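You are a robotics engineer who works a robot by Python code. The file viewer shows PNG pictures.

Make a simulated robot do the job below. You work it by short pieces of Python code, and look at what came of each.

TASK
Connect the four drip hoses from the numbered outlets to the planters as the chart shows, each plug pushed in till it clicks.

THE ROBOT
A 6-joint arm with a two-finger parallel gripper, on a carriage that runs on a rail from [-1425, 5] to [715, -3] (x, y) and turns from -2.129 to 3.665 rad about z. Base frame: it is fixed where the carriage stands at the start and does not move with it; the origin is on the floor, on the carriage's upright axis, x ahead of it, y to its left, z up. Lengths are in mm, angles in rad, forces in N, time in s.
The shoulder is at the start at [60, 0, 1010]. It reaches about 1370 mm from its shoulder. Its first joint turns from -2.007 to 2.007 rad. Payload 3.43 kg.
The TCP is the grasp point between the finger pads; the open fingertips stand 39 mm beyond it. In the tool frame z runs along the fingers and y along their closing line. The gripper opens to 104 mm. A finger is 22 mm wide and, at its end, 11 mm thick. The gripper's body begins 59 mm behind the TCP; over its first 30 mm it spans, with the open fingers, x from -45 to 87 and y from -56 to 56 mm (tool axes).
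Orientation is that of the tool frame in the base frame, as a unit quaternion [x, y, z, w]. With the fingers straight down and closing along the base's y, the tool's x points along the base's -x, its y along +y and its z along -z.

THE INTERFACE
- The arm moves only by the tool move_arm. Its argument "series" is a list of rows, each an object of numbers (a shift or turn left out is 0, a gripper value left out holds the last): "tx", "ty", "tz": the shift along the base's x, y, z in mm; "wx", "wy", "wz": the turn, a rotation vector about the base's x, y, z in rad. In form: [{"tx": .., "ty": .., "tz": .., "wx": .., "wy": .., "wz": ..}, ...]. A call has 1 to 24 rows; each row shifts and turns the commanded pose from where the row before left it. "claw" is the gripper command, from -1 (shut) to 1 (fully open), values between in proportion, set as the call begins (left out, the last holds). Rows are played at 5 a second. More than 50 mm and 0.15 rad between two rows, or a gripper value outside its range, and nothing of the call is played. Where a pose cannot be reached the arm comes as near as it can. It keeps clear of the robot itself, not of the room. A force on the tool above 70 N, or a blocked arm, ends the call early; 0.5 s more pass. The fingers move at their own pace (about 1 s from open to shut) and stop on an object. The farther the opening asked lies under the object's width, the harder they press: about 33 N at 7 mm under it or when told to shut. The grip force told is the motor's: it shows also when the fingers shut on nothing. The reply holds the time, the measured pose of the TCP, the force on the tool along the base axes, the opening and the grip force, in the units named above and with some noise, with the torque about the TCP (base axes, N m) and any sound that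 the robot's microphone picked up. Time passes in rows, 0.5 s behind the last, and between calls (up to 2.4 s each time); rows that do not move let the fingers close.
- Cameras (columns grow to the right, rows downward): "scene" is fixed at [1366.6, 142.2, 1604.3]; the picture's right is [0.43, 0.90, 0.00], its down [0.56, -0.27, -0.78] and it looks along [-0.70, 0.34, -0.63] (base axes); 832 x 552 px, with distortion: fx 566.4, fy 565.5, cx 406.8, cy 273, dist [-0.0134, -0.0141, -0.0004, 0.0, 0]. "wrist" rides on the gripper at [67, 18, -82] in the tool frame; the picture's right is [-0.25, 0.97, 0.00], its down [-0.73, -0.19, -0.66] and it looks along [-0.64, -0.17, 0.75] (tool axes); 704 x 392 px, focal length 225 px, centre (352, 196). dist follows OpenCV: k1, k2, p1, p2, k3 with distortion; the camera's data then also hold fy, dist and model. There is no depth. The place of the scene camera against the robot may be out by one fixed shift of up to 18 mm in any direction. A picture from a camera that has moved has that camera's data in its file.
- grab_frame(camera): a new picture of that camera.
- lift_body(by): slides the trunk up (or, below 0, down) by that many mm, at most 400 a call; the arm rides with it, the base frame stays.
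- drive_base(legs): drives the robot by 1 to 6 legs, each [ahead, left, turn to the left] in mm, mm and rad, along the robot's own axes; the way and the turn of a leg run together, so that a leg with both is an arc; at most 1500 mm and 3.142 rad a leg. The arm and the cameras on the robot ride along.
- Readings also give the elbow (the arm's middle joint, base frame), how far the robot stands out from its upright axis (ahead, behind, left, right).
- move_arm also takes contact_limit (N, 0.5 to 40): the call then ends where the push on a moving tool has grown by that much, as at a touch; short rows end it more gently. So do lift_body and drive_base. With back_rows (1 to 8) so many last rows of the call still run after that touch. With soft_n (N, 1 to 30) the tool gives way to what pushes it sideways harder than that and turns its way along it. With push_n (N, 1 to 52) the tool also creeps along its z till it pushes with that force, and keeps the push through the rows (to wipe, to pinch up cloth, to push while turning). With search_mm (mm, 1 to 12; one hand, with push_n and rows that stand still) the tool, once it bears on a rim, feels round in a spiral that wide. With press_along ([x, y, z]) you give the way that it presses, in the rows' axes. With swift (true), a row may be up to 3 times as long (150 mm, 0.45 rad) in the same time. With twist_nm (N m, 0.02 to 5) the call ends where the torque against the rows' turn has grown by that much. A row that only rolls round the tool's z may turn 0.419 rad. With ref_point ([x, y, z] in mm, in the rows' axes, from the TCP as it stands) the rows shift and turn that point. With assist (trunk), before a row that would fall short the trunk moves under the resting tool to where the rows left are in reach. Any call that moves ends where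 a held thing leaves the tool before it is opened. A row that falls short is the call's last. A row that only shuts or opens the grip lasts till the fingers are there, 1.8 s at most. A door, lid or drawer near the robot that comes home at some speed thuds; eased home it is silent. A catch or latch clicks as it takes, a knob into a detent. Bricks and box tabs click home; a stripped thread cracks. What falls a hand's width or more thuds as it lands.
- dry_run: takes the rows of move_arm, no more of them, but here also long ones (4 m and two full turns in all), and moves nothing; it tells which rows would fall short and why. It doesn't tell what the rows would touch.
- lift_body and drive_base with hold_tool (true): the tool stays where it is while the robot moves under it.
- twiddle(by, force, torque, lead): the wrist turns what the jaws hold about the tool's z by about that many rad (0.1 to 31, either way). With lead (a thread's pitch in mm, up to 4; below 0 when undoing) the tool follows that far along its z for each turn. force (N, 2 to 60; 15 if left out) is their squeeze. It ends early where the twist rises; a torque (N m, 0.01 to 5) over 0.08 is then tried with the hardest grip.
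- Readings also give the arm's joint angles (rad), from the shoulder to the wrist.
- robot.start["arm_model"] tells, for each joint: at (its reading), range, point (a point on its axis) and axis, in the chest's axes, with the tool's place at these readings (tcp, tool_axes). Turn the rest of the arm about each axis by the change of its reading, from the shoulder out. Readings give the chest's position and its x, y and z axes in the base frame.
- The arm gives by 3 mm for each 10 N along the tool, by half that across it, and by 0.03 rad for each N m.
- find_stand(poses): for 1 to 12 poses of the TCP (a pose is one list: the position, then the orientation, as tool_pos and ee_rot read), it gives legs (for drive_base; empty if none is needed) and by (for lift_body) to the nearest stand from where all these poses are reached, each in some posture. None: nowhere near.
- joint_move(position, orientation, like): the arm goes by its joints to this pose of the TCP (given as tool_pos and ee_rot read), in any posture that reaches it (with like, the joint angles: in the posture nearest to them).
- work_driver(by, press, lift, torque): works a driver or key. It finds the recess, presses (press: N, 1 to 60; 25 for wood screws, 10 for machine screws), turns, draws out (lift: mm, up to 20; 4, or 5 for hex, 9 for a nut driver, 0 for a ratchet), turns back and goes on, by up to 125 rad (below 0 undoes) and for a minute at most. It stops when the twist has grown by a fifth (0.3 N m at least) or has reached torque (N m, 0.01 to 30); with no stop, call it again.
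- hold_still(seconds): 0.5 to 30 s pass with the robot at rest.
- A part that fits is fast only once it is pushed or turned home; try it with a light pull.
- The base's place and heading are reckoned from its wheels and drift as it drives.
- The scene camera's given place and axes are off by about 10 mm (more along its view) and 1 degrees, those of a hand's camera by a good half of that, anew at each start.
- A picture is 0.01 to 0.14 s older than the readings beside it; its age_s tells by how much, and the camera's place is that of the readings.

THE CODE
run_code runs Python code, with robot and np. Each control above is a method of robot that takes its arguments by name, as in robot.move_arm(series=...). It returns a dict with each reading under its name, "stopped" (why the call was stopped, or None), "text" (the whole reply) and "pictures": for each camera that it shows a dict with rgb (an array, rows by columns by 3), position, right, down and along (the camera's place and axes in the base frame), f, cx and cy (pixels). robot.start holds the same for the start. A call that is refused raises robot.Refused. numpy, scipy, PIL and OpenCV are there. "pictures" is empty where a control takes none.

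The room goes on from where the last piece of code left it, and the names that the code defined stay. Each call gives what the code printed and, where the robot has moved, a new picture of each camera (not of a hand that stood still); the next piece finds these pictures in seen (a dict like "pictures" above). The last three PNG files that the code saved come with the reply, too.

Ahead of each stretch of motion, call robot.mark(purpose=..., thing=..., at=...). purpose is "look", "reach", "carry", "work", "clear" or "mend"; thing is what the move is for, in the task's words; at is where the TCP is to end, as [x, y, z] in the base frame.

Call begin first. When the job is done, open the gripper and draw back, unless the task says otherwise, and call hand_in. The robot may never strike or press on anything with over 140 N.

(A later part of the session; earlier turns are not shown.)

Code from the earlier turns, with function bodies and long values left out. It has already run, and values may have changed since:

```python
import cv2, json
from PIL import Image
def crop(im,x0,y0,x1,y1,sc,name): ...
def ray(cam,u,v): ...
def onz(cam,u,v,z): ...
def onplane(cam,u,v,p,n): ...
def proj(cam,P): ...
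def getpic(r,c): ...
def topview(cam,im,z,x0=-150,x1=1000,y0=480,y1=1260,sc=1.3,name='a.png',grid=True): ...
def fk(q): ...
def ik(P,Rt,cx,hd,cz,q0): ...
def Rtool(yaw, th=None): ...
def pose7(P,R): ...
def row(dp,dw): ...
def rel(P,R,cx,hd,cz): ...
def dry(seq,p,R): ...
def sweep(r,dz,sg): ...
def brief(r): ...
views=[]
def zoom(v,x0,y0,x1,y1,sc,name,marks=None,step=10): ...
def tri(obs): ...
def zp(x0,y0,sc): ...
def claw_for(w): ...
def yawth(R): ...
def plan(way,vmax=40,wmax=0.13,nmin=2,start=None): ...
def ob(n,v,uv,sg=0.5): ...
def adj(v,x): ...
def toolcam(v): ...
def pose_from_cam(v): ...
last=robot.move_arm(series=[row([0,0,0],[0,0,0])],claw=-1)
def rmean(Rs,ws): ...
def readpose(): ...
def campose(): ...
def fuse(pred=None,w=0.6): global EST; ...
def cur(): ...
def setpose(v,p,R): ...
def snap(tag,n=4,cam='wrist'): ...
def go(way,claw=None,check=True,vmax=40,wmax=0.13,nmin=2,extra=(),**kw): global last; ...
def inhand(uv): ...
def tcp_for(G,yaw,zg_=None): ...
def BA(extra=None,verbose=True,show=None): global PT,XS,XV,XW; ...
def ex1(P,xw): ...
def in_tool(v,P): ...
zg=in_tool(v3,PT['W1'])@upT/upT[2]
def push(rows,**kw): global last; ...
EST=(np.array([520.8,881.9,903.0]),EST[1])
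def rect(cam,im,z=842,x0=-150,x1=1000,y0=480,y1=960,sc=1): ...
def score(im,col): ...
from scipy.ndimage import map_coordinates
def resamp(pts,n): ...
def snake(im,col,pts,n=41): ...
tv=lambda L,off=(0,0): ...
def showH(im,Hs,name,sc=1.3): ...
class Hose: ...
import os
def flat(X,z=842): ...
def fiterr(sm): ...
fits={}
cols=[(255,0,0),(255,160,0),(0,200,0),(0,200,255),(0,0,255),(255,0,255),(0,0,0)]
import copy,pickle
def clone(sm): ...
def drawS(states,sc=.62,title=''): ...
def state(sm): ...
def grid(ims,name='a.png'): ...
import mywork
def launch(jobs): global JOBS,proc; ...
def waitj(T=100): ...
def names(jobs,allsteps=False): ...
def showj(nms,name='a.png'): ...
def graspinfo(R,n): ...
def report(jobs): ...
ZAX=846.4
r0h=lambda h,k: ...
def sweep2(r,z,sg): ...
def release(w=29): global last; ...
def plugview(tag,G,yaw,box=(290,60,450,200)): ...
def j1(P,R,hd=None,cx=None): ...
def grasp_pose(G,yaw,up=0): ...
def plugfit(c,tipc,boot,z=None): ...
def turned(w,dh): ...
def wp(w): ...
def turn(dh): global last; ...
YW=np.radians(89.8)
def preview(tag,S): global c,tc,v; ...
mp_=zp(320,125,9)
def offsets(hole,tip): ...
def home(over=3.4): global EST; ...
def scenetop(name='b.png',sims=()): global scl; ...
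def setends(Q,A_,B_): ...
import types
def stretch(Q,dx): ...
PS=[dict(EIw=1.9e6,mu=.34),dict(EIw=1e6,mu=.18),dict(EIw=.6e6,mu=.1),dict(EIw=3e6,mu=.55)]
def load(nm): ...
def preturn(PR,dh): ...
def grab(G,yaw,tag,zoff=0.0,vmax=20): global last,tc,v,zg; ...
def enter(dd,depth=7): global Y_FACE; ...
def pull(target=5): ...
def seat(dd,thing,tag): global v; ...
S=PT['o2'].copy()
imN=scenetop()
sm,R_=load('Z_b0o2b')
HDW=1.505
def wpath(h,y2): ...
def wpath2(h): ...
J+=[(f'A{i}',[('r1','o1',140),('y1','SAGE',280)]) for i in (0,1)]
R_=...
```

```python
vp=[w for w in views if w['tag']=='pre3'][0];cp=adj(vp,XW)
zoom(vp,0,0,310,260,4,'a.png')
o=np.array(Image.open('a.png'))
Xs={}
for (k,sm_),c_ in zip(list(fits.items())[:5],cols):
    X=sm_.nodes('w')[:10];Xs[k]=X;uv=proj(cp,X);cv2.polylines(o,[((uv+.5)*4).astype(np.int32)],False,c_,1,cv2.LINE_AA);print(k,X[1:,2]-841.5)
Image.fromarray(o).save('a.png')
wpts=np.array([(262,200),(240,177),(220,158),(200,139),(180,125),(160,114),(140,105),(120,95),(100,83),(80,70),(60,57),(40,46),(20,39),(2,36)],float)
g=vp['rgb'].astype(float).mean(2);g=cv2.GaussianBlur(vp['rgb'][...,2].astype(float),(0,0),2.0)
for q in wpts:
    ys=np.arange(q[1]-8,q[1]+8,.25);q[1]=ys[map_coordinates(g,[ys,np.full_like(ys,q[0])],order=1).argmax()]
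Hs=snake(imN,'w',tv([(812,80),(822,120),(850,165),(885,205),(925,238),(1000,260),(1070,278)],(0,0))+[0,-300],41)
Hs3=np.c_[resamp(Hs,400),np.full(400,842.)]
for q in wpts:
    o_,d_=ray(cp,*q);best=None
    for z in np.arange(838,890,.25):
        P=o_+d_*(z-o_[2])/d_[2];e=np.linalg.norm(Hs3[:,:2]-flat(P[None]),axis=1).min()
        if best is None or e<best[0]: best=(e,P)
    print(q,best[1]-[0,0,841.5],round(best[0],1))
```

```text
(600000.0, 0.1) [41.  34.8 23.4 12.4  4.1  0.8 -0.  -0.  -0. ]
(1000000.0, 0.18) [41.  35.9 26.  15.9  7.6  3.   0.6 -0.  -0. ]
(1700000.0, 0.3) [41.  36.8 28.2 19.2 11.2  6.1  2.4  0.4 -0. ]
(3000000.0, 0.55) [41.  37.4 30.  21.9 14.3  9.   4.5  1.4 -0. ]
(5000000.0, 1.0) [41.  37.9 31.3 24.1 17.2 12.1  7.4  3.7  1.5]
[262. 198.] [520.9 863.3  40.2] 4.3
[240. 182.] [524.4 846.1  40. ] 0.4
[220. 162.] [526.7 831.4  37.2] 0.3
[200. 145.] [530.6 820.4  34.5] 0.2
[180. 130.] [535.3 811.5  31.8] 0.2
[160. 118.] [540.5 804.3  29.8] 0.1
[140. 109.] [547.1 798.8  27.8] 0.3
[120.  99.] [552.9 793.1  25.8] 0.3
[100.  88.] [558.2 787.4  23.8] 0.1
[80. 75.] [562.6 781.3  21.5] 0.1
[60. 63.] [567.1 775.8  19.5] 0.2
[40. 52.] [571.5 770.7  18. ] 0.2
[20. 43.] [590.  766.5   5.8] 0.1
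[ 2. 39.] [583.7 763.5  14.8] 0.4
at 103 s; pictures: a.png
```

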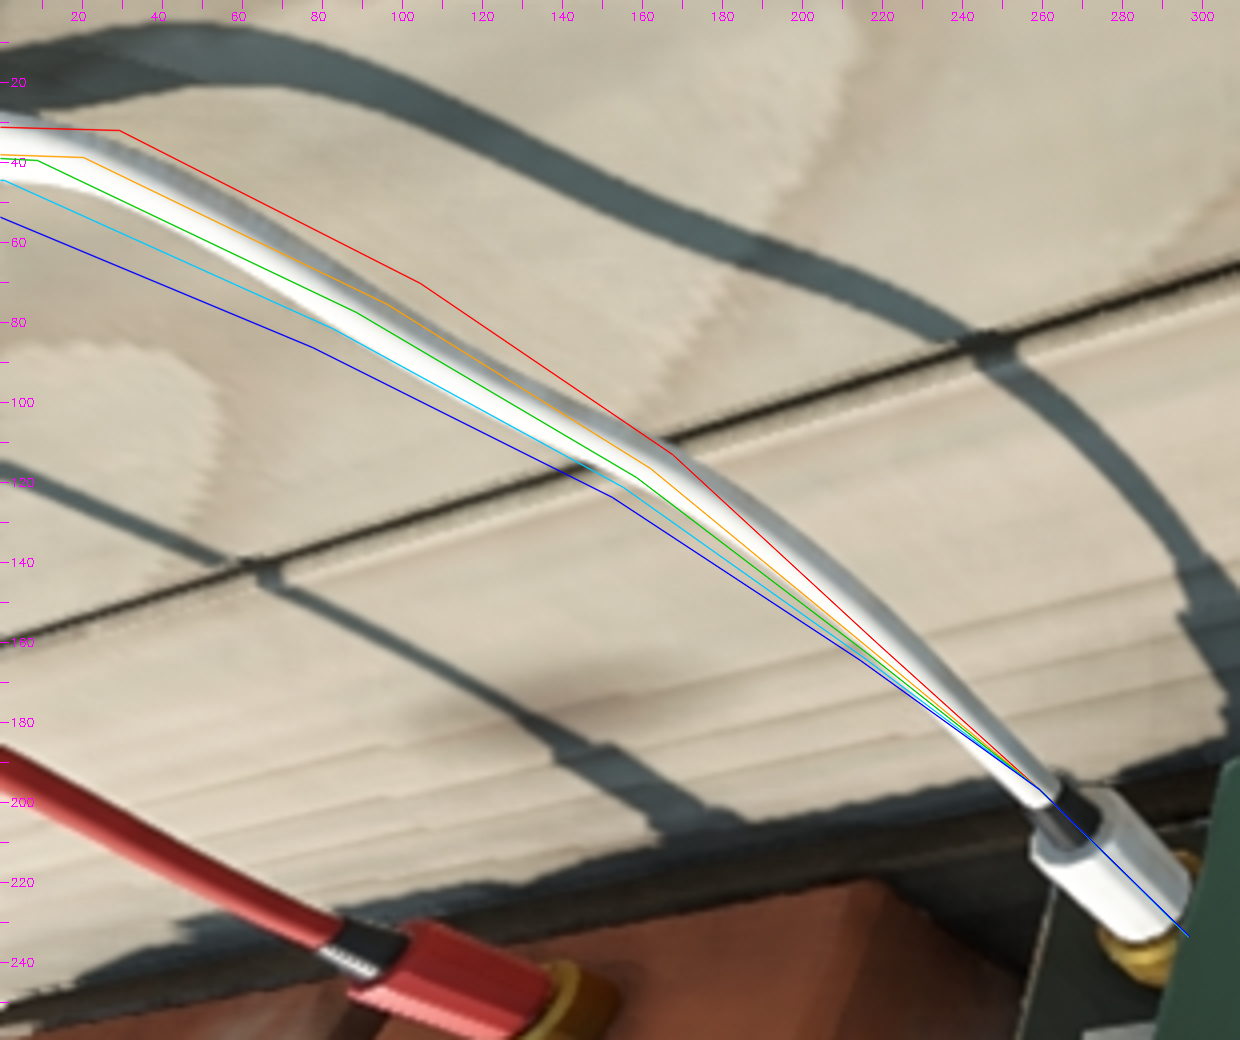

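```python
pickle.dump(dict(H=R_['H'],par=dict(EIw=1.45e6,mu=.26),st=pickle.load(open('sim/A0.pkl','rb'))['st']),open('sim/A4.pkl','wb'))
J=[(f'A{i}',[('w1','KALE',f'hi{h}',wpath2(h))]) for h in (250,310) for i in (0,3,4)]
launch(J);waitj(290);showj(names(JOBS,True))
for n in names(JOBS,True):
    R_=pickle.load(open(f'sim/{n}.pkl','rb'));print(n,[graspinfo(R_,k) for k in ('y1','r1','w1') if k not in n])
```

```text
done ['A0_w1KALEhi250', 'A3_w1KALEhi250', 'A4_w1KALEhi250', 'A0_w1KALEhi310', 'A3_w1KALEhi310', 'A4_w1KALEhi310']

A0_w1KALEhi250 ['y1: P=[497. 653. 847.] yaw=-0 pitch=2 clr=40', 'r1: P=[490. 579. 847.] yaw=176 pitch=1 clr=40']
A3_w1KALEhi250 ['y1: P=[498. 653. 847.] yaw=-0 pitch=1 clr=42', 'r1: P=[495. 578. 847.] yaw=177 pitch=1 clr=42']
A4_w1KALEhi250 ['y1: P=[475. 722. 850.] yaw=38 pitch=6 clr=-4', 'r1: P=[475. 589. 847.] yaw=177 pitch=1 clr=40']
A0_w1KALEhi310 ['y1: P=[488. 736. 847.] yaw=24 pitch=2 clr=-4', 'r1: P=[495. 578. 847.] yaw=177 pitch=1 clr=45']
A3_w1KALEhi310 ['y1: P=[498. 653. 847.] yaw=-0 pitch=1 clr=42', 'r1: P=[497. 577. 847.] yaw=177 pitch=1 clr=42']
A4_w1KALEhi310 ['y1: P=[484. 745. 847.] yaw=28 pitch=2 clr=-4', 'r1: P=[495. 577. 847.] yaw=177 pitch=1 clr=45']
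at 103 s; pictures: a.png
```

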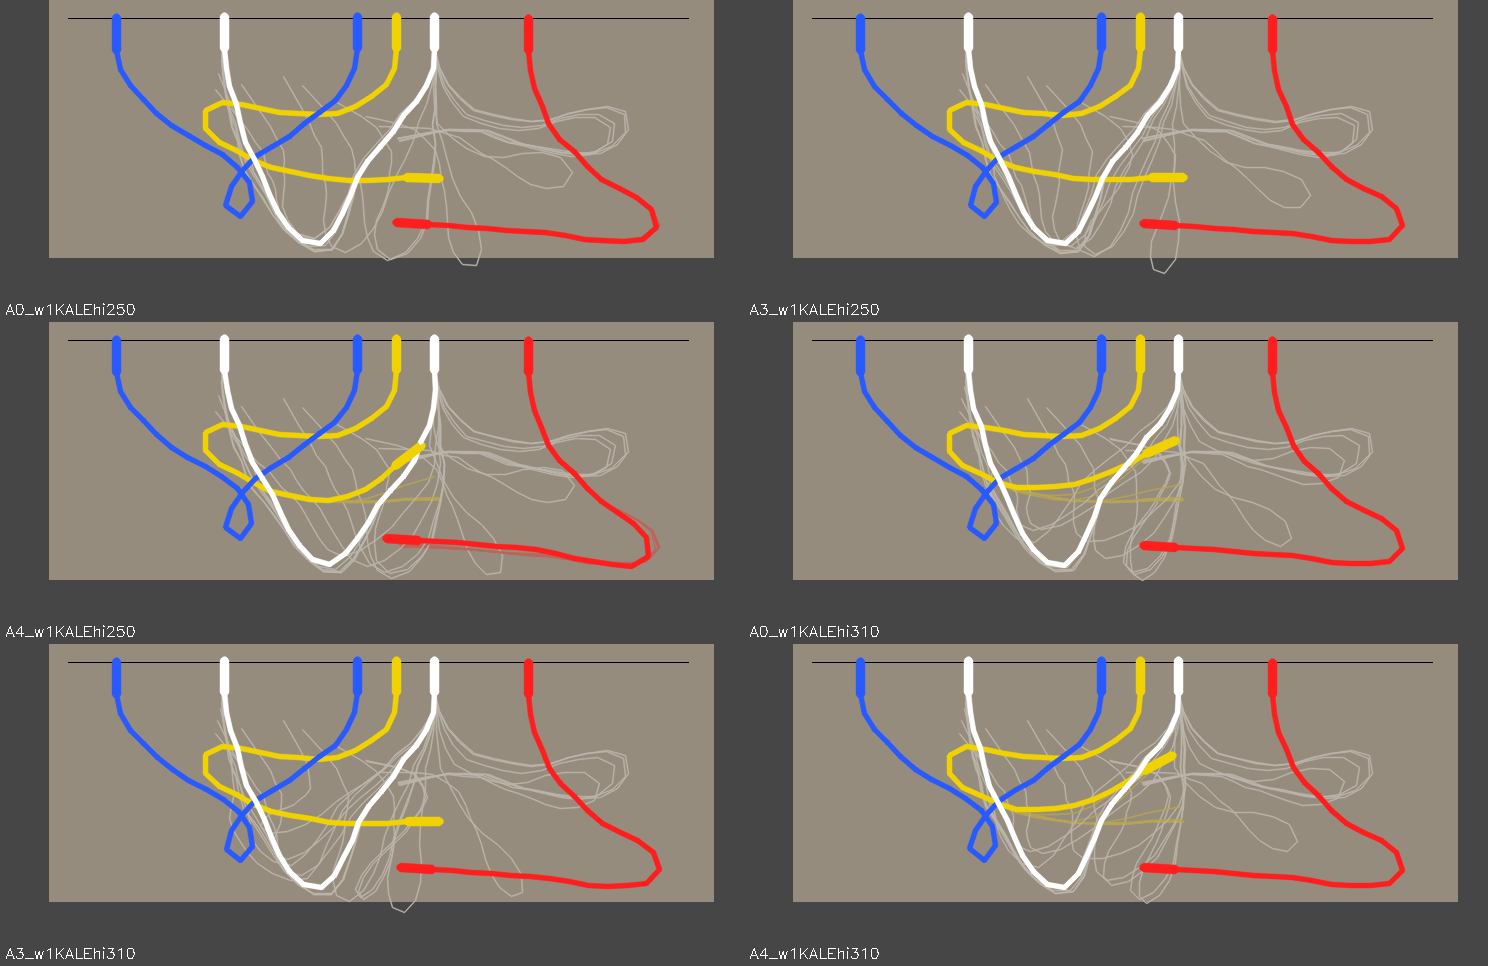

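```python
t=open('myhose.py').read().replace('i%60==0','i%10==0');open('myhose.py','w').write(t)
myhose=types.ModuleType('myhose');exec(open('myhose.py').read(),myhose.__dict__)
def showj(nms):
    ims=[]
    for nm in nms:
        if os.path.exists(f'sim/{nm}.pkl'):
            R=pickle.load(open(f'sim/{nm}.pkl','rb'));ims.append(drawS(R['tr'][::6]+[R['fin']],title=nm))
    for i in range(0,len(ims),8): grid(ims[i:i+8],'abcdef'[i//8]+'.png')
def minclear(R,mov,others):
    out={}
    for n in others:
        best=1e9
        for st in R['tr']+[R['fin']]:
            X=resamp(st[mov],300);Pn=st[n[0]];Pn=resamp(Pn[:2] if n[1]=='0' else Pn[-2:],14)
            rad=np.array([3.2]*4+[8.5]*7+[4]*3);rad=rad if n[1]=='0' else rad[::-1]
            best=min(best,(np.linalg.norm(X[:,None]-Pn[None],axis=2)-rad-3.5).min())
        out[n]=round(best,1)
    return out
def wpath3(A):
    Bt=turned(A[-1],.135);h=A[-1][2]-846
    return A+[Bt,(181,815,882+.4*(h-36),96),(178,853,882.5,90),(181.7,882,882.5,90)]
VW=dict(p=[(492,722,1100,190),(440,745,1266,168),(292,790,1266,120)],
        q=[(494,722,1150,192),(470,735,1290,180),(292,790,1230,120)],
        r=[(494,735,1100,192),(440,790,1240,180),(295,810,1220,135)],
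        s=[(494,705,1100,192),(440,690,1240,180),(292,770,1200,125)])
launch([(f'A{i}',[('w1','KALE',k,wpath3(A))]) for k,A in VW.items() for i in (0,3)]);waitj(290);showj(names(JOBS,True))
for n in names(JOBS,True):
    R_=pickle.load(open(f'sim/{n}.pkl','rb'));print(n,minclear(R_,'w',('y1','r1')))
```

```text
done ['A0_w1KALEp', 'A3_w1KALEp', 'A0_w1KALEq', 'A3_w1KALEq', 'A0_w1KALEr', 'A3_w1KALEr', 'A0_w1KALEs', 'A3_w1KALEs']

A0_w1KALEp {'y1': np.float64(-2.9), 'r1': np.float64(20.3)}
A3_w1KALEp {'y1': np.float64(15.3), 'r1': np.float64(33.1)}
A0_w1KALEq {'y1': np.float64(-2.9), 'r1': np.float64(34.5)}
A3_w1KALEq {'y1': np.float64(18.1), 'r1': np.float64(43.9)}
A0_w1KALEr {'y1': np.float64(-2.6), 'r1': np.float64(36.8)}
A3_w1KALEr {'y1': np.float64(22.2), 'r1': np.float64(51.8)}
A0_w1KALEs {'y1': np.float64(-1.8), 'r1': np.float64(7.5)}
A3_w1KALEs {'y1': np.float64(9.1), 'r1': np.float64(21.5)}
at 103 s; pictures: a.png
```

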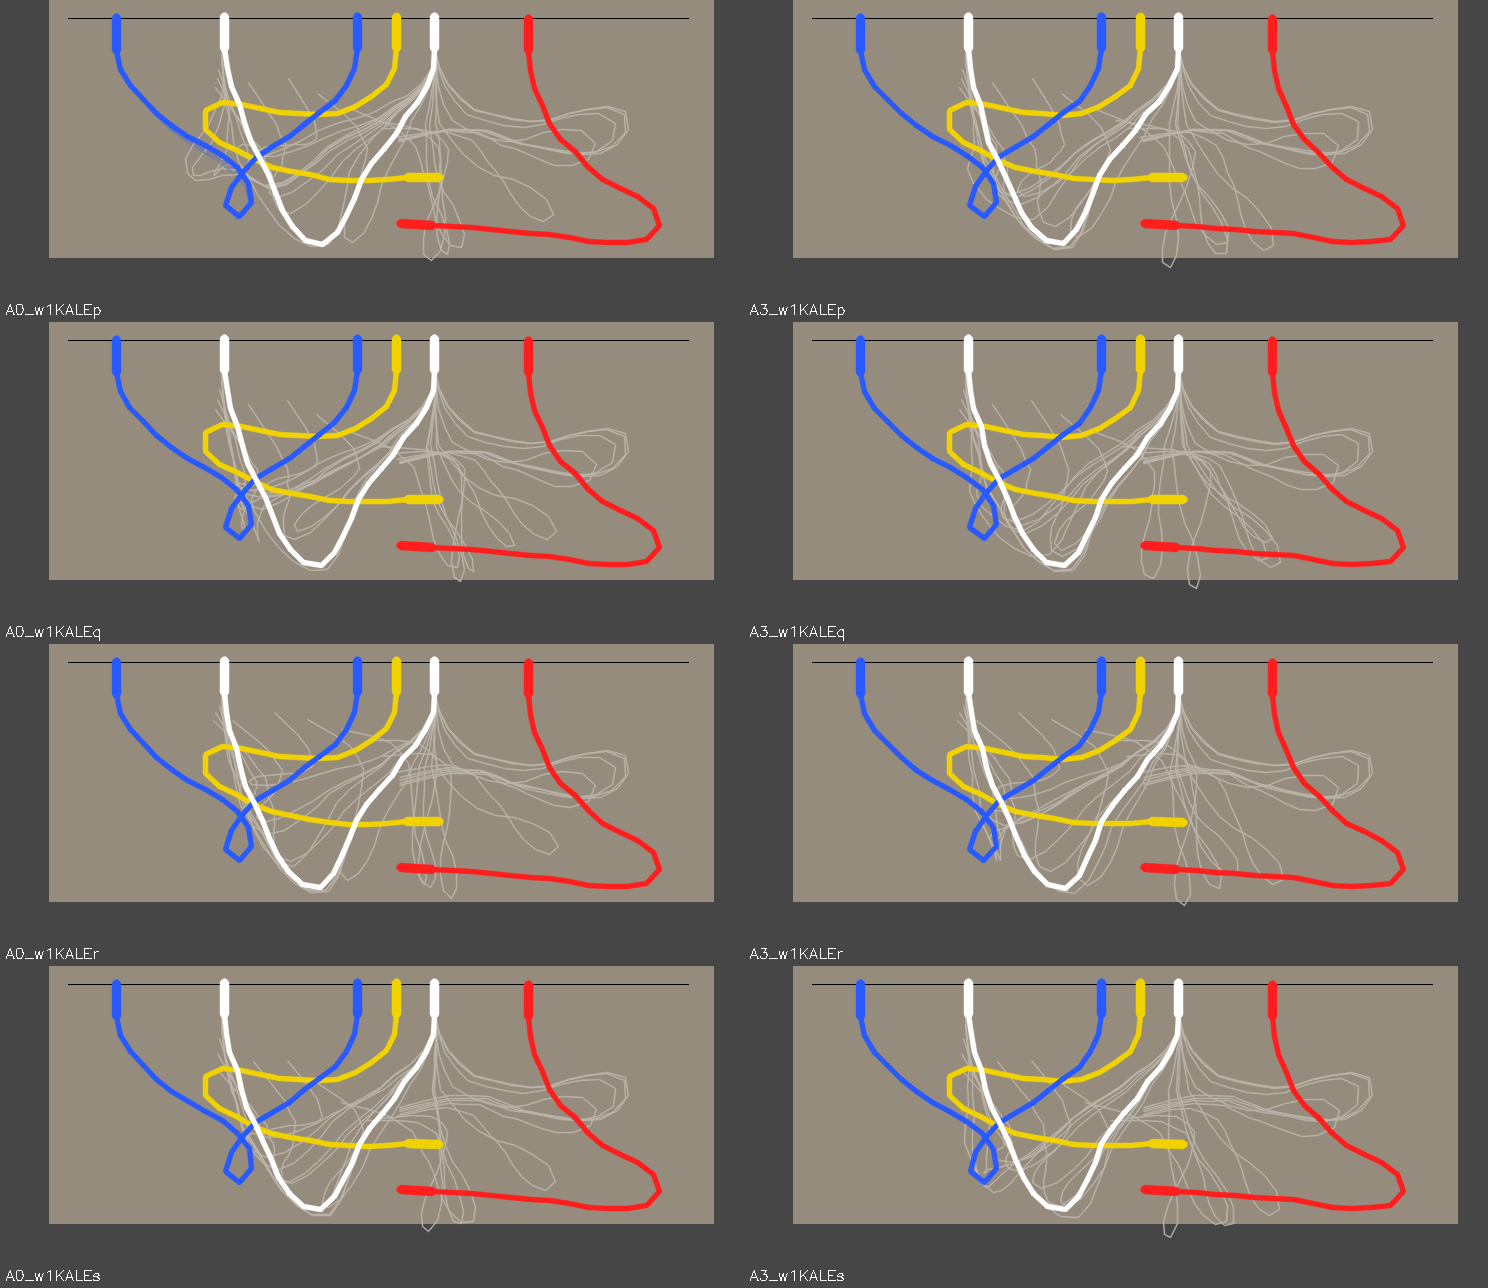

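```python
G=np.array([494.,718.5,ZAX]);yaw=np.radians(193);dh=1.503-1.686
vw=[w for w in views if w['tag']=='hovR1'][0];G,yaw=plugfit(adj(vw,XW),(222,132.5),(151.5,62))
p,R=cur();hov=preturn(grasp_pose(G,yaw,62),dh)
way=[(p-R[:,2]*34,R),(np.array([385,810,955.]),Rtool(np.radians(135))),hov]
print(hov[0],[j1(*w) for w in way],robot.dry_run(series=plan(way))['text'])
robot.mark(purpose='clear',thing='blue hose plug',at=[float(x) for x in way[0][0]])
release(28)
robot.mark(purpose='reach',thing='white hose plug',at=[float(x) for x in grasp_pose(G,yaw)[0]])
if go(way):
    turn(dh)
    v,c,m=plugview('hovW2',G,yaw,(290,30,450,170));print(EST[0])
```

```text
plug G [494.4 716.  846.4] yaw -166.9 L 47.0
[365.9 727.4 929.8] [0.15, 0.181, 0.171] every row is in reach
{'time_s': 104.4, 'stopped': None, 'tool_pos': [396.5, 879.5, 905.6], 'ee_rot': [-0.702, 0.704, 0.074, 0.073], 'contact_force': [-0.6, -0.8, -0.1], 'width': 28.3, 'grip_force': 0.0, 'joint angles': [0.155, 0.456, 0.0, 1.581, 0.009, 0.895, -0.038], 'robot x, y, heading': [376.1, -3.3, 1.686], 'chest position': [375.6, -2.1, 681.7]}
   ['mean force: [-0.01, -0.07, -0.18]', 'moment: [0.01, 0.01, -0.03]', "joints allow a turn about the tool's z of: [2.967, -2.967]"]
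{'time_s': 108.5, 'stopped': None, 'tool_pos': [366.0, 726.3, 931.0], 'ee_rot': [0.974, 0.202, -0.105, 0.022], 'contact_force': [0.5, 0.4, -0.4], 'width': 28.3, 'grip_force': 0.1, 'joint angles': [0.175, 0.323, 0.0, 1.749, 0.204, 1.175, -2.126], 'robot x, y, heading': [376.1, -3.3, 1.686], 'chest position': [375.6, -2.1, 681.7]}
   ['moment: [0.0, 0.01, 0.01]', "joints allow a turn about the tool's z of: [5.061, -0.873]"]
   rows 18 est-target [ 0.1 -0.4  0.3] [-1.  1. -1.] mrad
{'time_s': 109.7, 'stopped': None, 'tool_pos': [499.3, 716.8, 929.8], 'ee_rot': [0.988, 0.112, -0.105, 0.014], 'contact_force': [0.1, -0.6, -0.7], 'width': 28.3, 'grip_force': 0.1, 'joint angles': [0.176, 0.323, 0.0, 1.749, 0.204, 1.175, -2.124], 'robot x, y, heading': [375.6, 0.5, 1.504], 'chest position': [375.6, -2.1, 681.7]}
   ['moment: [0.0, 0.0, 0.03]']
[498.8 717.  930.1]
at 110 s; pictures: scene, wrist, a.png
```

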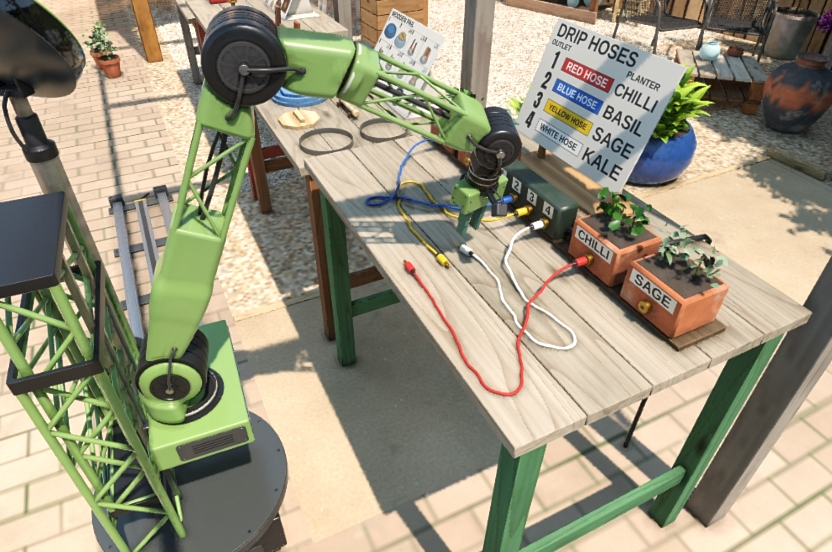

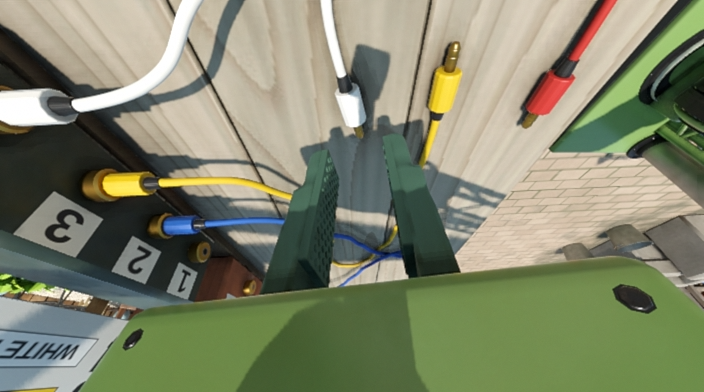

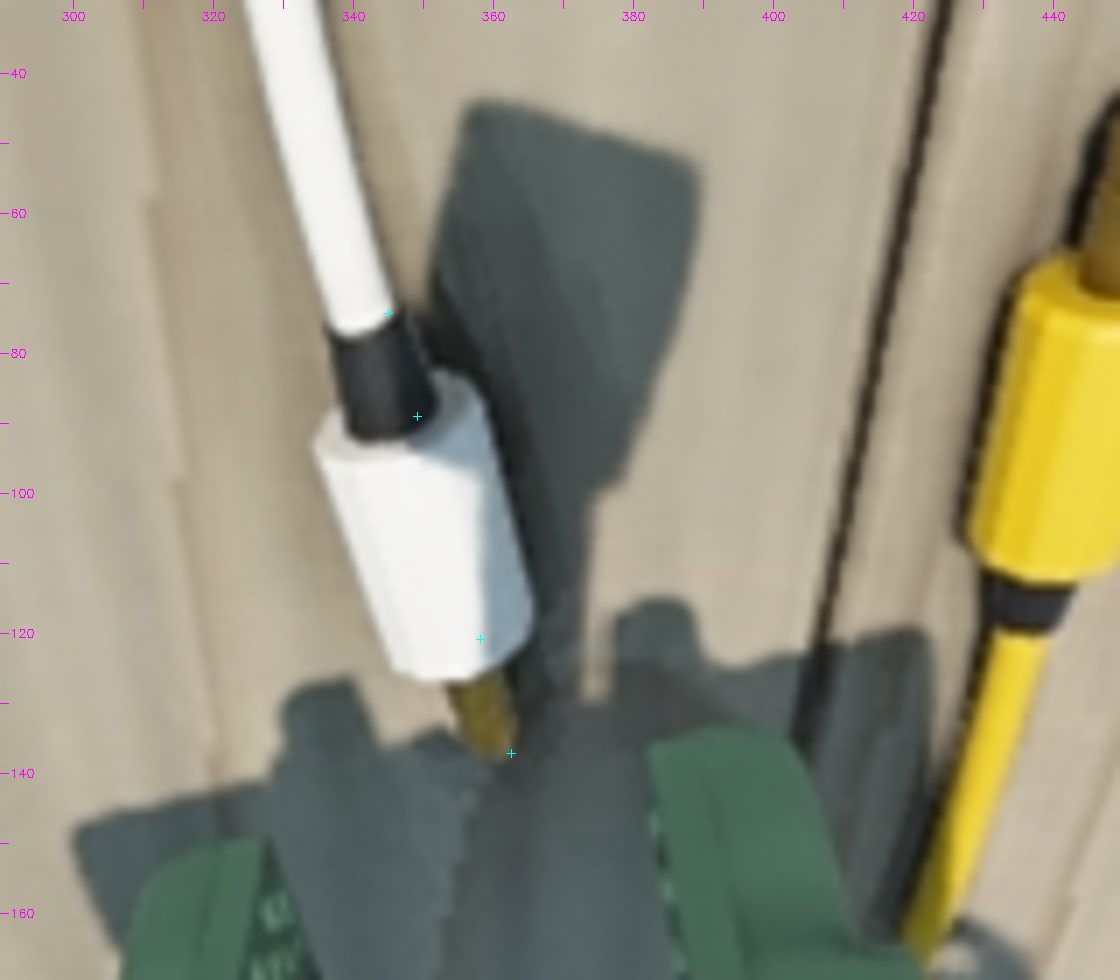

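```python
G,yaw=plugfit(c,m(488,735),m(364,322));vW2=v;cW2=c
zoom(v,410,20,610,160,6,'b.png')
grab(G,yaw,'heldW2',zoff=0.0)
```

```text
plug G [493.7 718.1 846.4] yaw -166.6 L 48.6
{'time_s': 111.2, 'stopped': None, 'tool_pos': [498.6, 717.7, 866.9], 'ee_rot': [0.988, 0.115, -0.106, 0.013], 'contact_force': [0.1, 0.1, 0.3], 'width': 28.3, 'grip_force': 0.1, 'joint angles': [0.175, 0.367, 0.0, 1.829, 0.216, 1.056, -2.161], 'robot x, y, heading': [375.6, 0.5, 1.504], 'chest position': [375.6, -2.1, 681.7]}
   ['moment: [0.04, -0.01, 0.0]', "joints allow a turn about the tool's z of: [5.061, -0.698]"]
   rows 5 est-target [ 0.1 -0.3 -0. ] [-1.  1. -0.] mrad
TCP z 867.7797221294899
{'time_s': 111.9, 'stopped': None, 'tool_pos': [498.5, 717.7, 867.0], 'ee_rot': [0.988, 0.115, -0.106, 0.013], 'contact_force': [0.1, -0.1, -1.5], 'width': 17.3, 'grip_force': 32.7, 'joint angles': [0.175, 0.367, 0.0, 1.829, 0.216, 1.056, -2.159], 'robot x, y, heading': [375.6, 0.5, 1.504], 'chest position': [375.6, -2.1, 681.7]}
   ['mean force: [-0.31, 0.22, -0.11]', 'moment: [-0.02, 0.02, -0.01]', "joints allow a turn about the tool's z of: [5.061, -0.698]"]
zg 21.855443688198317
at 112 s; pictures: scene, wrist, b.png, a.png
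```

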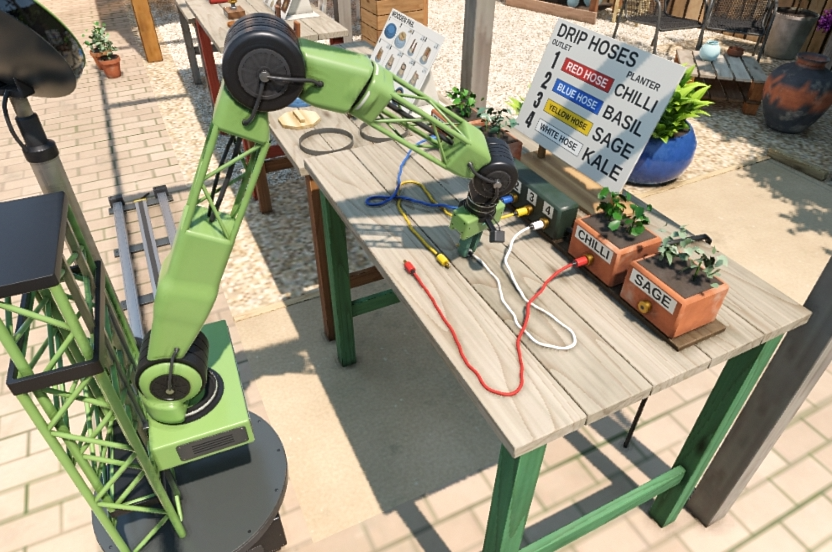

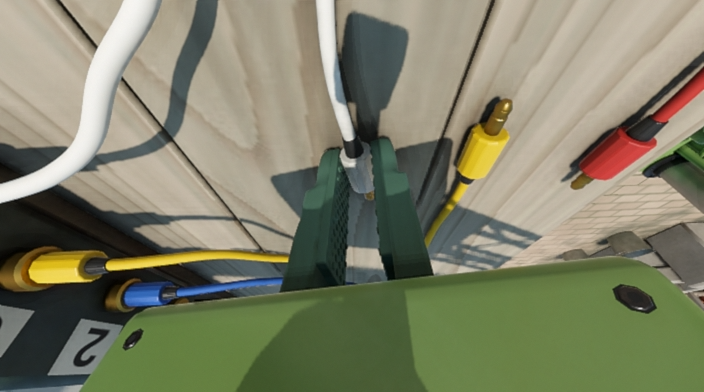

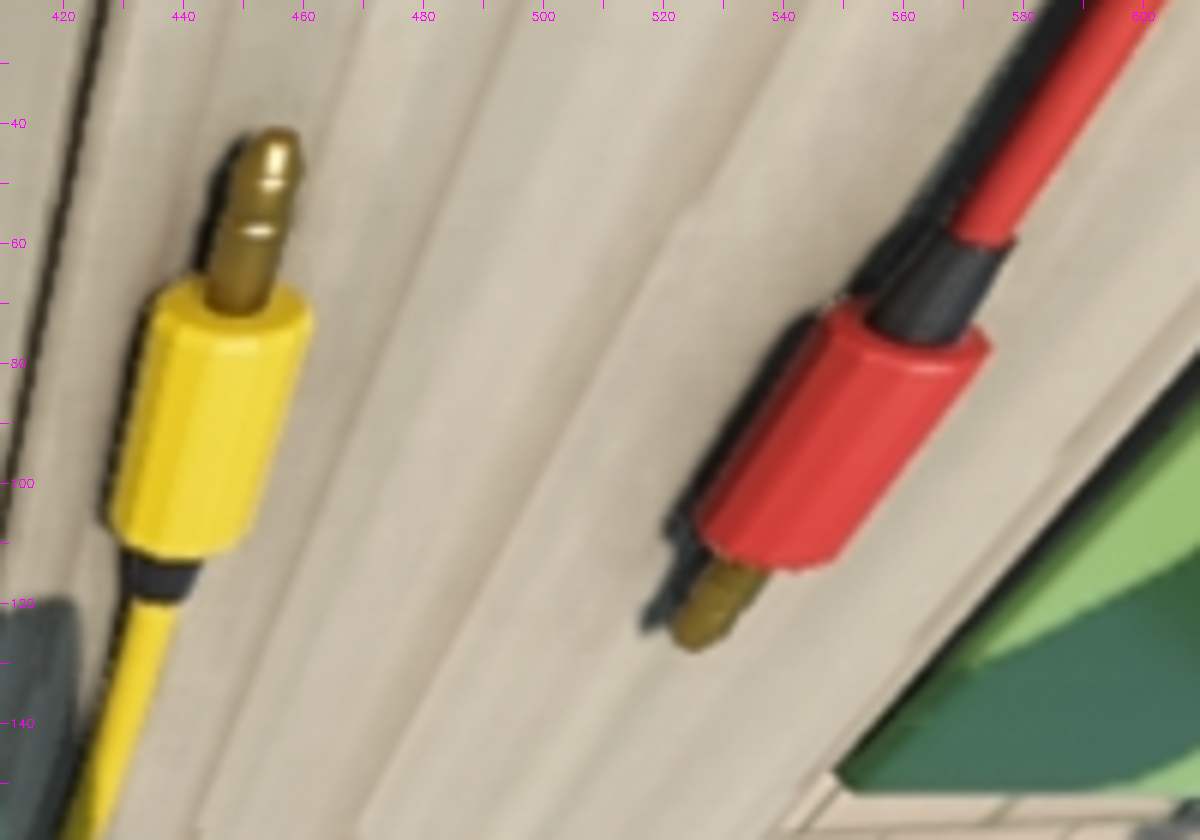

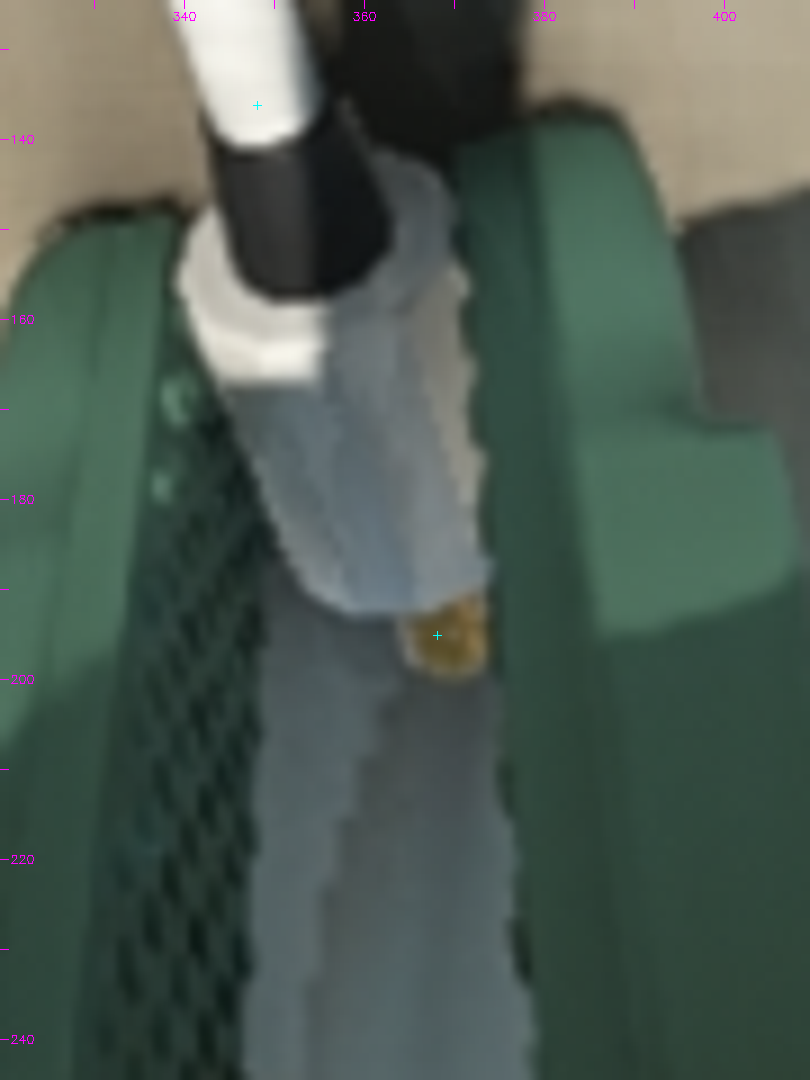

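```python
mz=zp(410,20,6);GYB,yYB=plugfit(cW2,mz(273,160),mz(152,598));GR2,yR2=plugfit(cW2,mz(700,625),mz(982,238))
print(inhand(mp_(444,643)));TIP=32.2
A=[(493,722,920,193),(492,738,1100,192),(440,790,1240,180),(298,808,1220,135)]
print([j1(*wp(w)) for w in A])
robot.mark(purpose='carry',thing='white hose plug to KALE',at=[182.0,878.5,903.6])
if go([wp(w) for w in A],vmax=44):
    turn(0.148)
    v=snap('hiW');print(EST[0],np.degrees(yawth(EST[1])))
    scenetop()
```

```text
plug G [499.  653.4 846.4] yaw 1.4 L 50.0
plug G [496.5 575.9 846.4] yaw 178.0 L 47.8
(array([-28.5,   0.3,  27.9]), array([-0.3, 29.1,  0. ]))
[0.168, 0.162, 0.082, -0.132]
{'time_s': 116.2, 'stopped': None, 'tool_pos': [300.0, 805.2, 1242.8], 'ee_rot': [0.919, -0.381, -0.096, -0.043], 'contact_force': [-0.6, -0.1, -0.8], 'width': 17.3, 'grip_force': 33.0, 'joint angles': [-0.133, 0.34, 0.0, 1.033, 0.134, 1.604, -0.702], 'robot x, y, heading': [375.7, 0.5, 1.504], 'chest position': [375.7, -2.2, 681.7]}
   ['moment: [0.03, 0.03, -0.03]', "joints allow a turn about the tool's z of: [3.665, -2.269]"]
   rows 19 est-target [-0.5  0.1  0.4] [ 2. -1. -0.] mrad
{'time_s': 117.3, 'stopped': None, 'tool_pos': [185.6, 786.7, 1241.9], 'ee_rot': [0.943, -0.314, -0.099, -0.036], 'contact_force': [-0.4, 0.0, -1.2], 'width': 16.6, 'grip_force': 33.3, 'joint angles': [-0.133, 0.34, 0.0, 1.035, 0.136, 1.604, -0.703], 'robot x, y, heading': [373.8, -0.9, 1.65], 'chest position': [375.7, -2.1, 681.7]}
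   ['moment: [-0.01, 0.01, 0.01]']
[ 185.5  786.6 1241.8] [143.2  12.1]
at 118 s; pictures: scene, wrist, b.png
```

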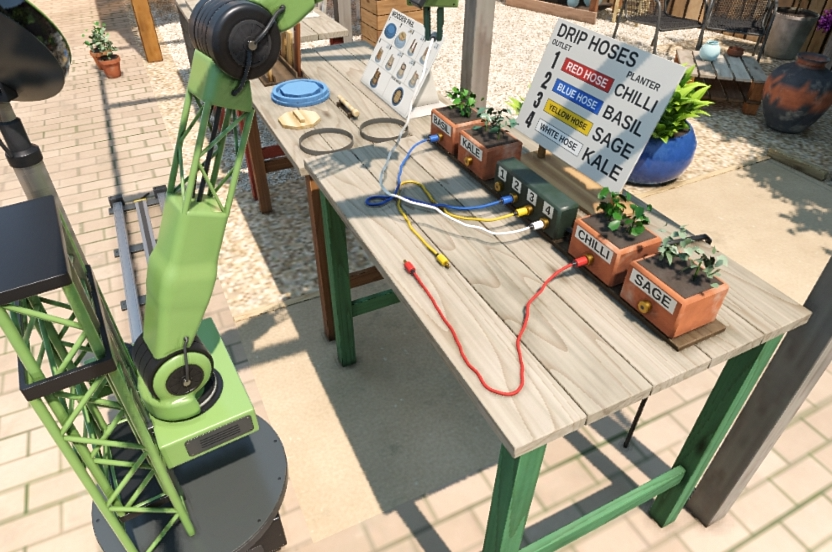

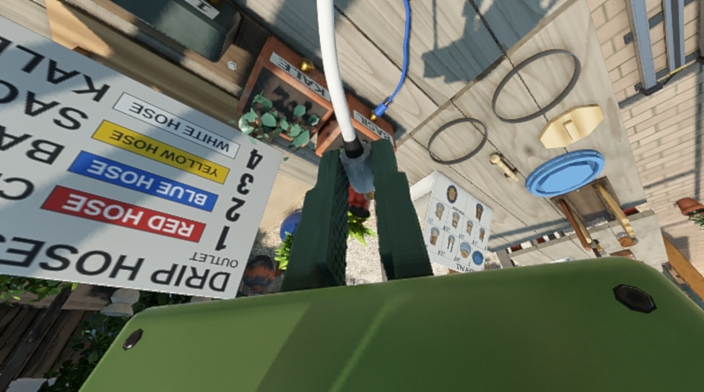

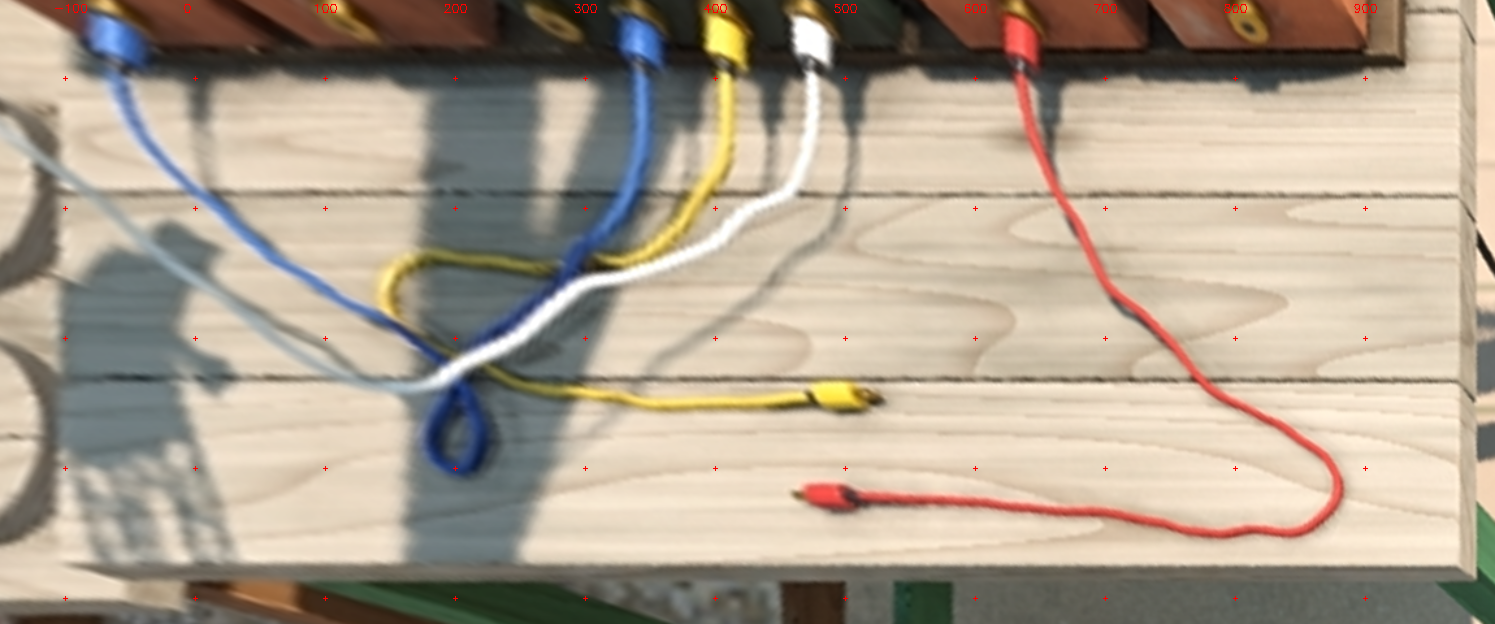

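```python
import inspect
print(cur(), zg, TIP, S, PT)
```

```text
(array([ 185.5,  786.6, 1241.8]), array([[ 0.8, -0.6, -0.2],
       [-0.6, -0.8,  0.1],
       [-0.2, -0. , -1. ]])) 21.855443688198317 32.2 [396.6 898.  882.2] {'CHILLI': array([673.3, 897.1, 882.2]), 'R1': array([462.4, 619.6, 846.2]), 'R2': array([471.2, 559.9, 846.3]), 'SAGE': array([838.9, 896.2, 882.3]), 'W1': array([501.8, 772.3, 846.4]), 'W1b': array([521.5, 781.8, 846.5]), 'W1t': array([475.3, 760.1, 846.1]), 'W2': array([527.6, 717.9, 846.4]), 'YAt': array([302.1, 782.4, 846.5]), 'YBt': array([305.7, 722.6, 846.4]), 'l2a': array([413.8, 909.8, 901. ]), 'l2b': array([378.7, 910.2, 900.8]), 'l2d': array([413.8, 909.8, 931.4]), 'l3a': array([476.2, 909.2, 901.3]), 'l3b': array([441.5, 909.5, 901.2]), 'l3c': array([441.2, 909.8, 931.4]), 'l3d': array([475.5, 909.7, 931.3]), 'l4b': array([503.6, 909.4, 900.8]), 'o1': array([334.1, 898.2, 882.2]), 'o2': array([396.6, 898. , 882.2]), 'o3': array([458.8, 897.8, 882.2]), 'o4': array([520.8, 897.6, 882.2])}
at 118 s; pictures: none, as the robot has not moved
```

```python
from PIL import Image
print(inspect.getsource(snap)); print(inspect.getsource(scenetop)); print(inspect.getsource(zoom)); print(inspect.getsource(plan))
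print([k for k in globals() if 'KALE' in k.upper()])
s=robot.grab_frame(camera='scene')
print(s.keys())
im=s['pictures']['scene']['rgb'] if 'pictures' in s else s['rgb']
Image.fromarray(np.array(im).astype(np.uint8)).resize((1664,1104),Image.LANCZOS).save('s.png')
print(last['text'])
```

```text
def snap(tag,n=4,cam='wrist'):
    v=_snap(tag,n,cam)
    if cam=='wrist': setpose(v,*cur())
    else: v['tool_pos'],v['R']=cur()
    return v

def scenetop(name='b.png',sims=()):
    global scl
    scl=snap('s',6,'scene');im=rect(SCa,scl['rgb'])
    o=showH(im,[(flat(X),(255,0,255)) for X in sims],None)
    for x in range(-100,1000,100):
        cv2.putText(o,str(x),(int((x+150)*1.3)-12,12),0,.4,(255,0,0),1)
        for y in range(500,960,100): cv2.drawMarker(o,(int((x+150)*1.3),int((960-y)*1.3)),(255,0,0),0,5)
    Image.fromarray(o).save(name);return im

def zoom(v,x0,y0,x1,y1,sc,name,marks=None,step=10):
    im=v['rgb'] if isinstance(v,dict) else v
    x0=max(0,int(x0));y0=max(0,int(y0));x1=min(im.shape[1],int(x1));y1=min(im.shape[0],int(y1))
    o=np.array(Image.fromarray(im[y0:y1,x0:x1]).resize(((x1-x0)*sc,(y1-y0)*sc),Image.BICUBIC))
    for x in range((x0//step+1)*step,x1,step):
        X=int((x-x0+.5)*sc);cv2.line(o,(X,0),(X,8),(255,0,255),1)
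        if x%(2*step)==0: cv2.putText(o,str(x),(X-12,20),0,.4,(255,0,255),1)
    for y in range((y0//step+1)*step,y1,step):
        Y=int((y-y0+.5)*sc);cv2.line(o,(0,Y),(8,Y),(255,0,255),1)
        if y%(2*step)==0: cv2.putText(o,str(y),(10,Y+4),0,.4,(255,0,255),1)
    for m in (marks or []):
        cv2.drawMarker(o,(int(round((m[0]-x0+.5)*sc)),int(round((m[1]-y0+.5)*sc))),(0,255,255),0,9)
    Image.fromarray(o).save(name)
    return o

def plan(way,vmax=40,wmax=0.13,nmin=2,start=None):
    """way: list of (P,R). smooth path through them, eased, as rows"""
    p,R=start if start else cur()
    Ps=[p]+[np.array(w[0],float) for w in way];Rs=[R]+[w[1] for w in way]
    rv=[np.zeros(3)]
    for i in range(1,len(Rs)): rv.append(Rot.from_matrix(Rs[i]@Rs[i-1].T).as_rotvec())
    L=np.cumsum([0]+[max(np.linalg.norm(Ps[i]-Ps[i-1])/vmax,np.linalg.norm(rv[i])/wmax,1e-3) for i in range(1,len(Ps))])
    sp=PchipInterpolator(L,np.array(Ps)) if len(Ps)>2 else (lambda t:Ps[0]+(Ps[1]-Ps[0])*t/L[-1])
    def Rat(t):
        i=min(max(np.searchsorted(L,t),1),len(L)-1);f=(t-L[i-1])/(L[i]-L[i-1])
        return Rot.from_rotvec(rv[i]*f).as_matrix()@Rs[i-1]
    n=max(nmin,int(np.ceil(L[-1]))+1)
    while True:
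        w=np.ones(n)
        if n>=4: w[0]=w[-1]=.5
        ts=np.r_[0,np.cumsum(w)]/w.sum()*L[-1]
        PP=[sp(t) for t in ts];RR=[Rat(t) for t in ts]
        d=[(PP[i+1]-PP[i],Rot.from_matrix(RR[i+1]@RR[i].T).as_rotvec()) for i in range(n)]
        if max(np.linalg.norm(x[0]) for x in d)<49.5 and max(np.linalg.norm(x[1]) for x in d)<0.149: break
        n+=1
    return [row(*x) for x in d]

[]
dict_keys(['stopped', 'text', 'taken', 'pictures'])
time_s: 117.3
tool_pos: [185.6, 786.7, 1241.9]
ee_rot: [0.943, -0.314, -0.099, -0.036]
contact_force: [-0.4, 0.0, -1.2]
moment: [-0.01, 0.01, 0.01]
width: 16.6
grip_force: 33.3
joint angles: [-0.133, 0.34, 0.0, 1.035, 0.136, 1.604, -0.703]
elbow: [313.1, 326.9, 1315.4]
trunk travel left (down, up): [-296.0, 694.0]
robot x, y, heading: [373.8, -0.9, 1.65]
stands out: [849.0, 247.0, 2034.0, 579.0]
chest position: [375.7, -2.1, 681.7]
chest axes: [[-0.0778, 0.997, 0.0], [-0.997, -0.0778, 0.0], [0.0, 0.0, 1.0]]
at 120 s; pictures: s.png
```

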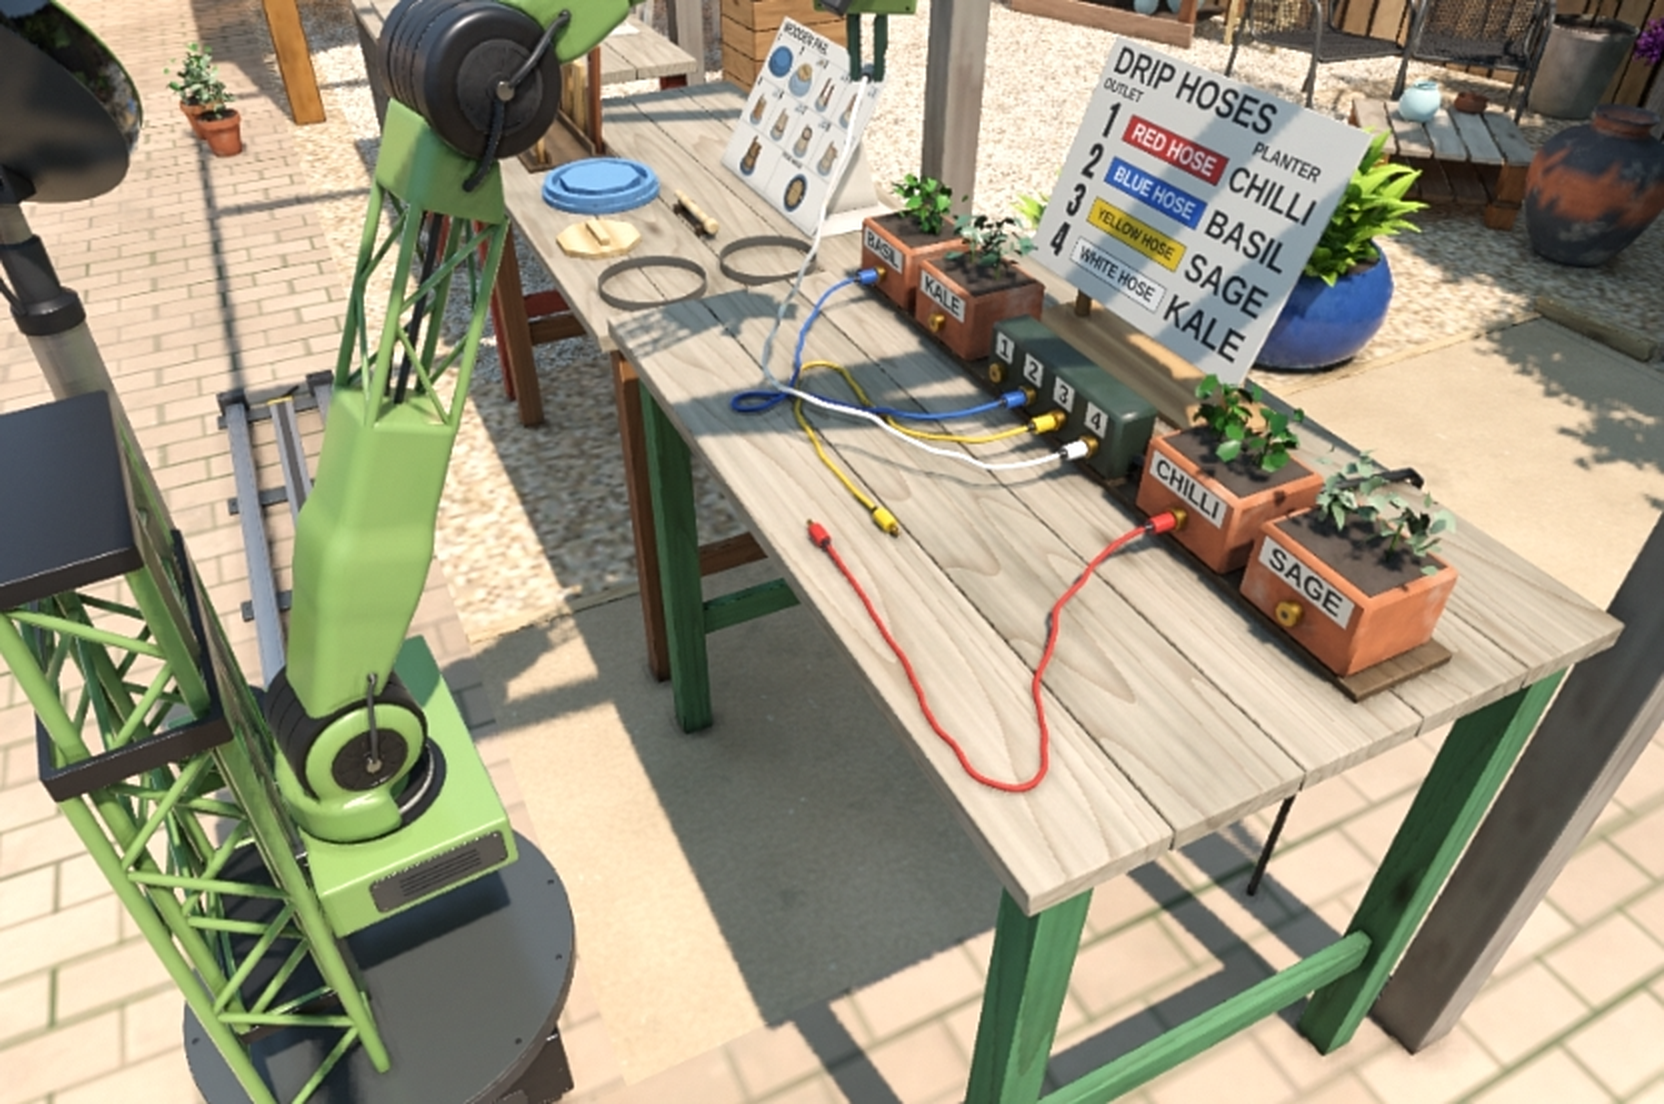

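```python
S=np.array([182,898.7,882.2])
tg=tcp_for(S-[3.5,TIP+13,0],YW)
print(tg[0],j1(*tg))
robot.mark(purpose='carry',thing='white hose plug to KALE',at=[float(x) for x in tg[0]])
if go([wp((181,815,1017,96)), wp((179,842,910,90)), tg]):
    preview('wK',S)
```

```text
[178.5 849.  903.6] -0.173
{'time_s': 122.5, 'stopped': None, 'tool_pos': [174.9, 848.8, 906.2], 'ee_rot': [-0.703, 0.703, 0.074, 0.073], 'contact_force': [0.2, -0.9, -0.6], 'width': 17.0, 'grip_force': 32.5, 'joint angles': [-0.176, 0.447, 0.0, 1.595, -0.065, 0.899, 0.29], 'robot x, y, heading': [373.8, -0.9, 1.65], 'chest position': [375.7, -2.2, 681.8]}
   ['moment: [-0.04, -0.01, 0.05]', "joints allow a turn about the tool's z of: [2.618, -3.316]"]
   rows 11 est-target [-1.5 -0.4  0.8] [-1.  1.  2.] mrad
at 122 s; pictures: scene, wrist, a.png
```

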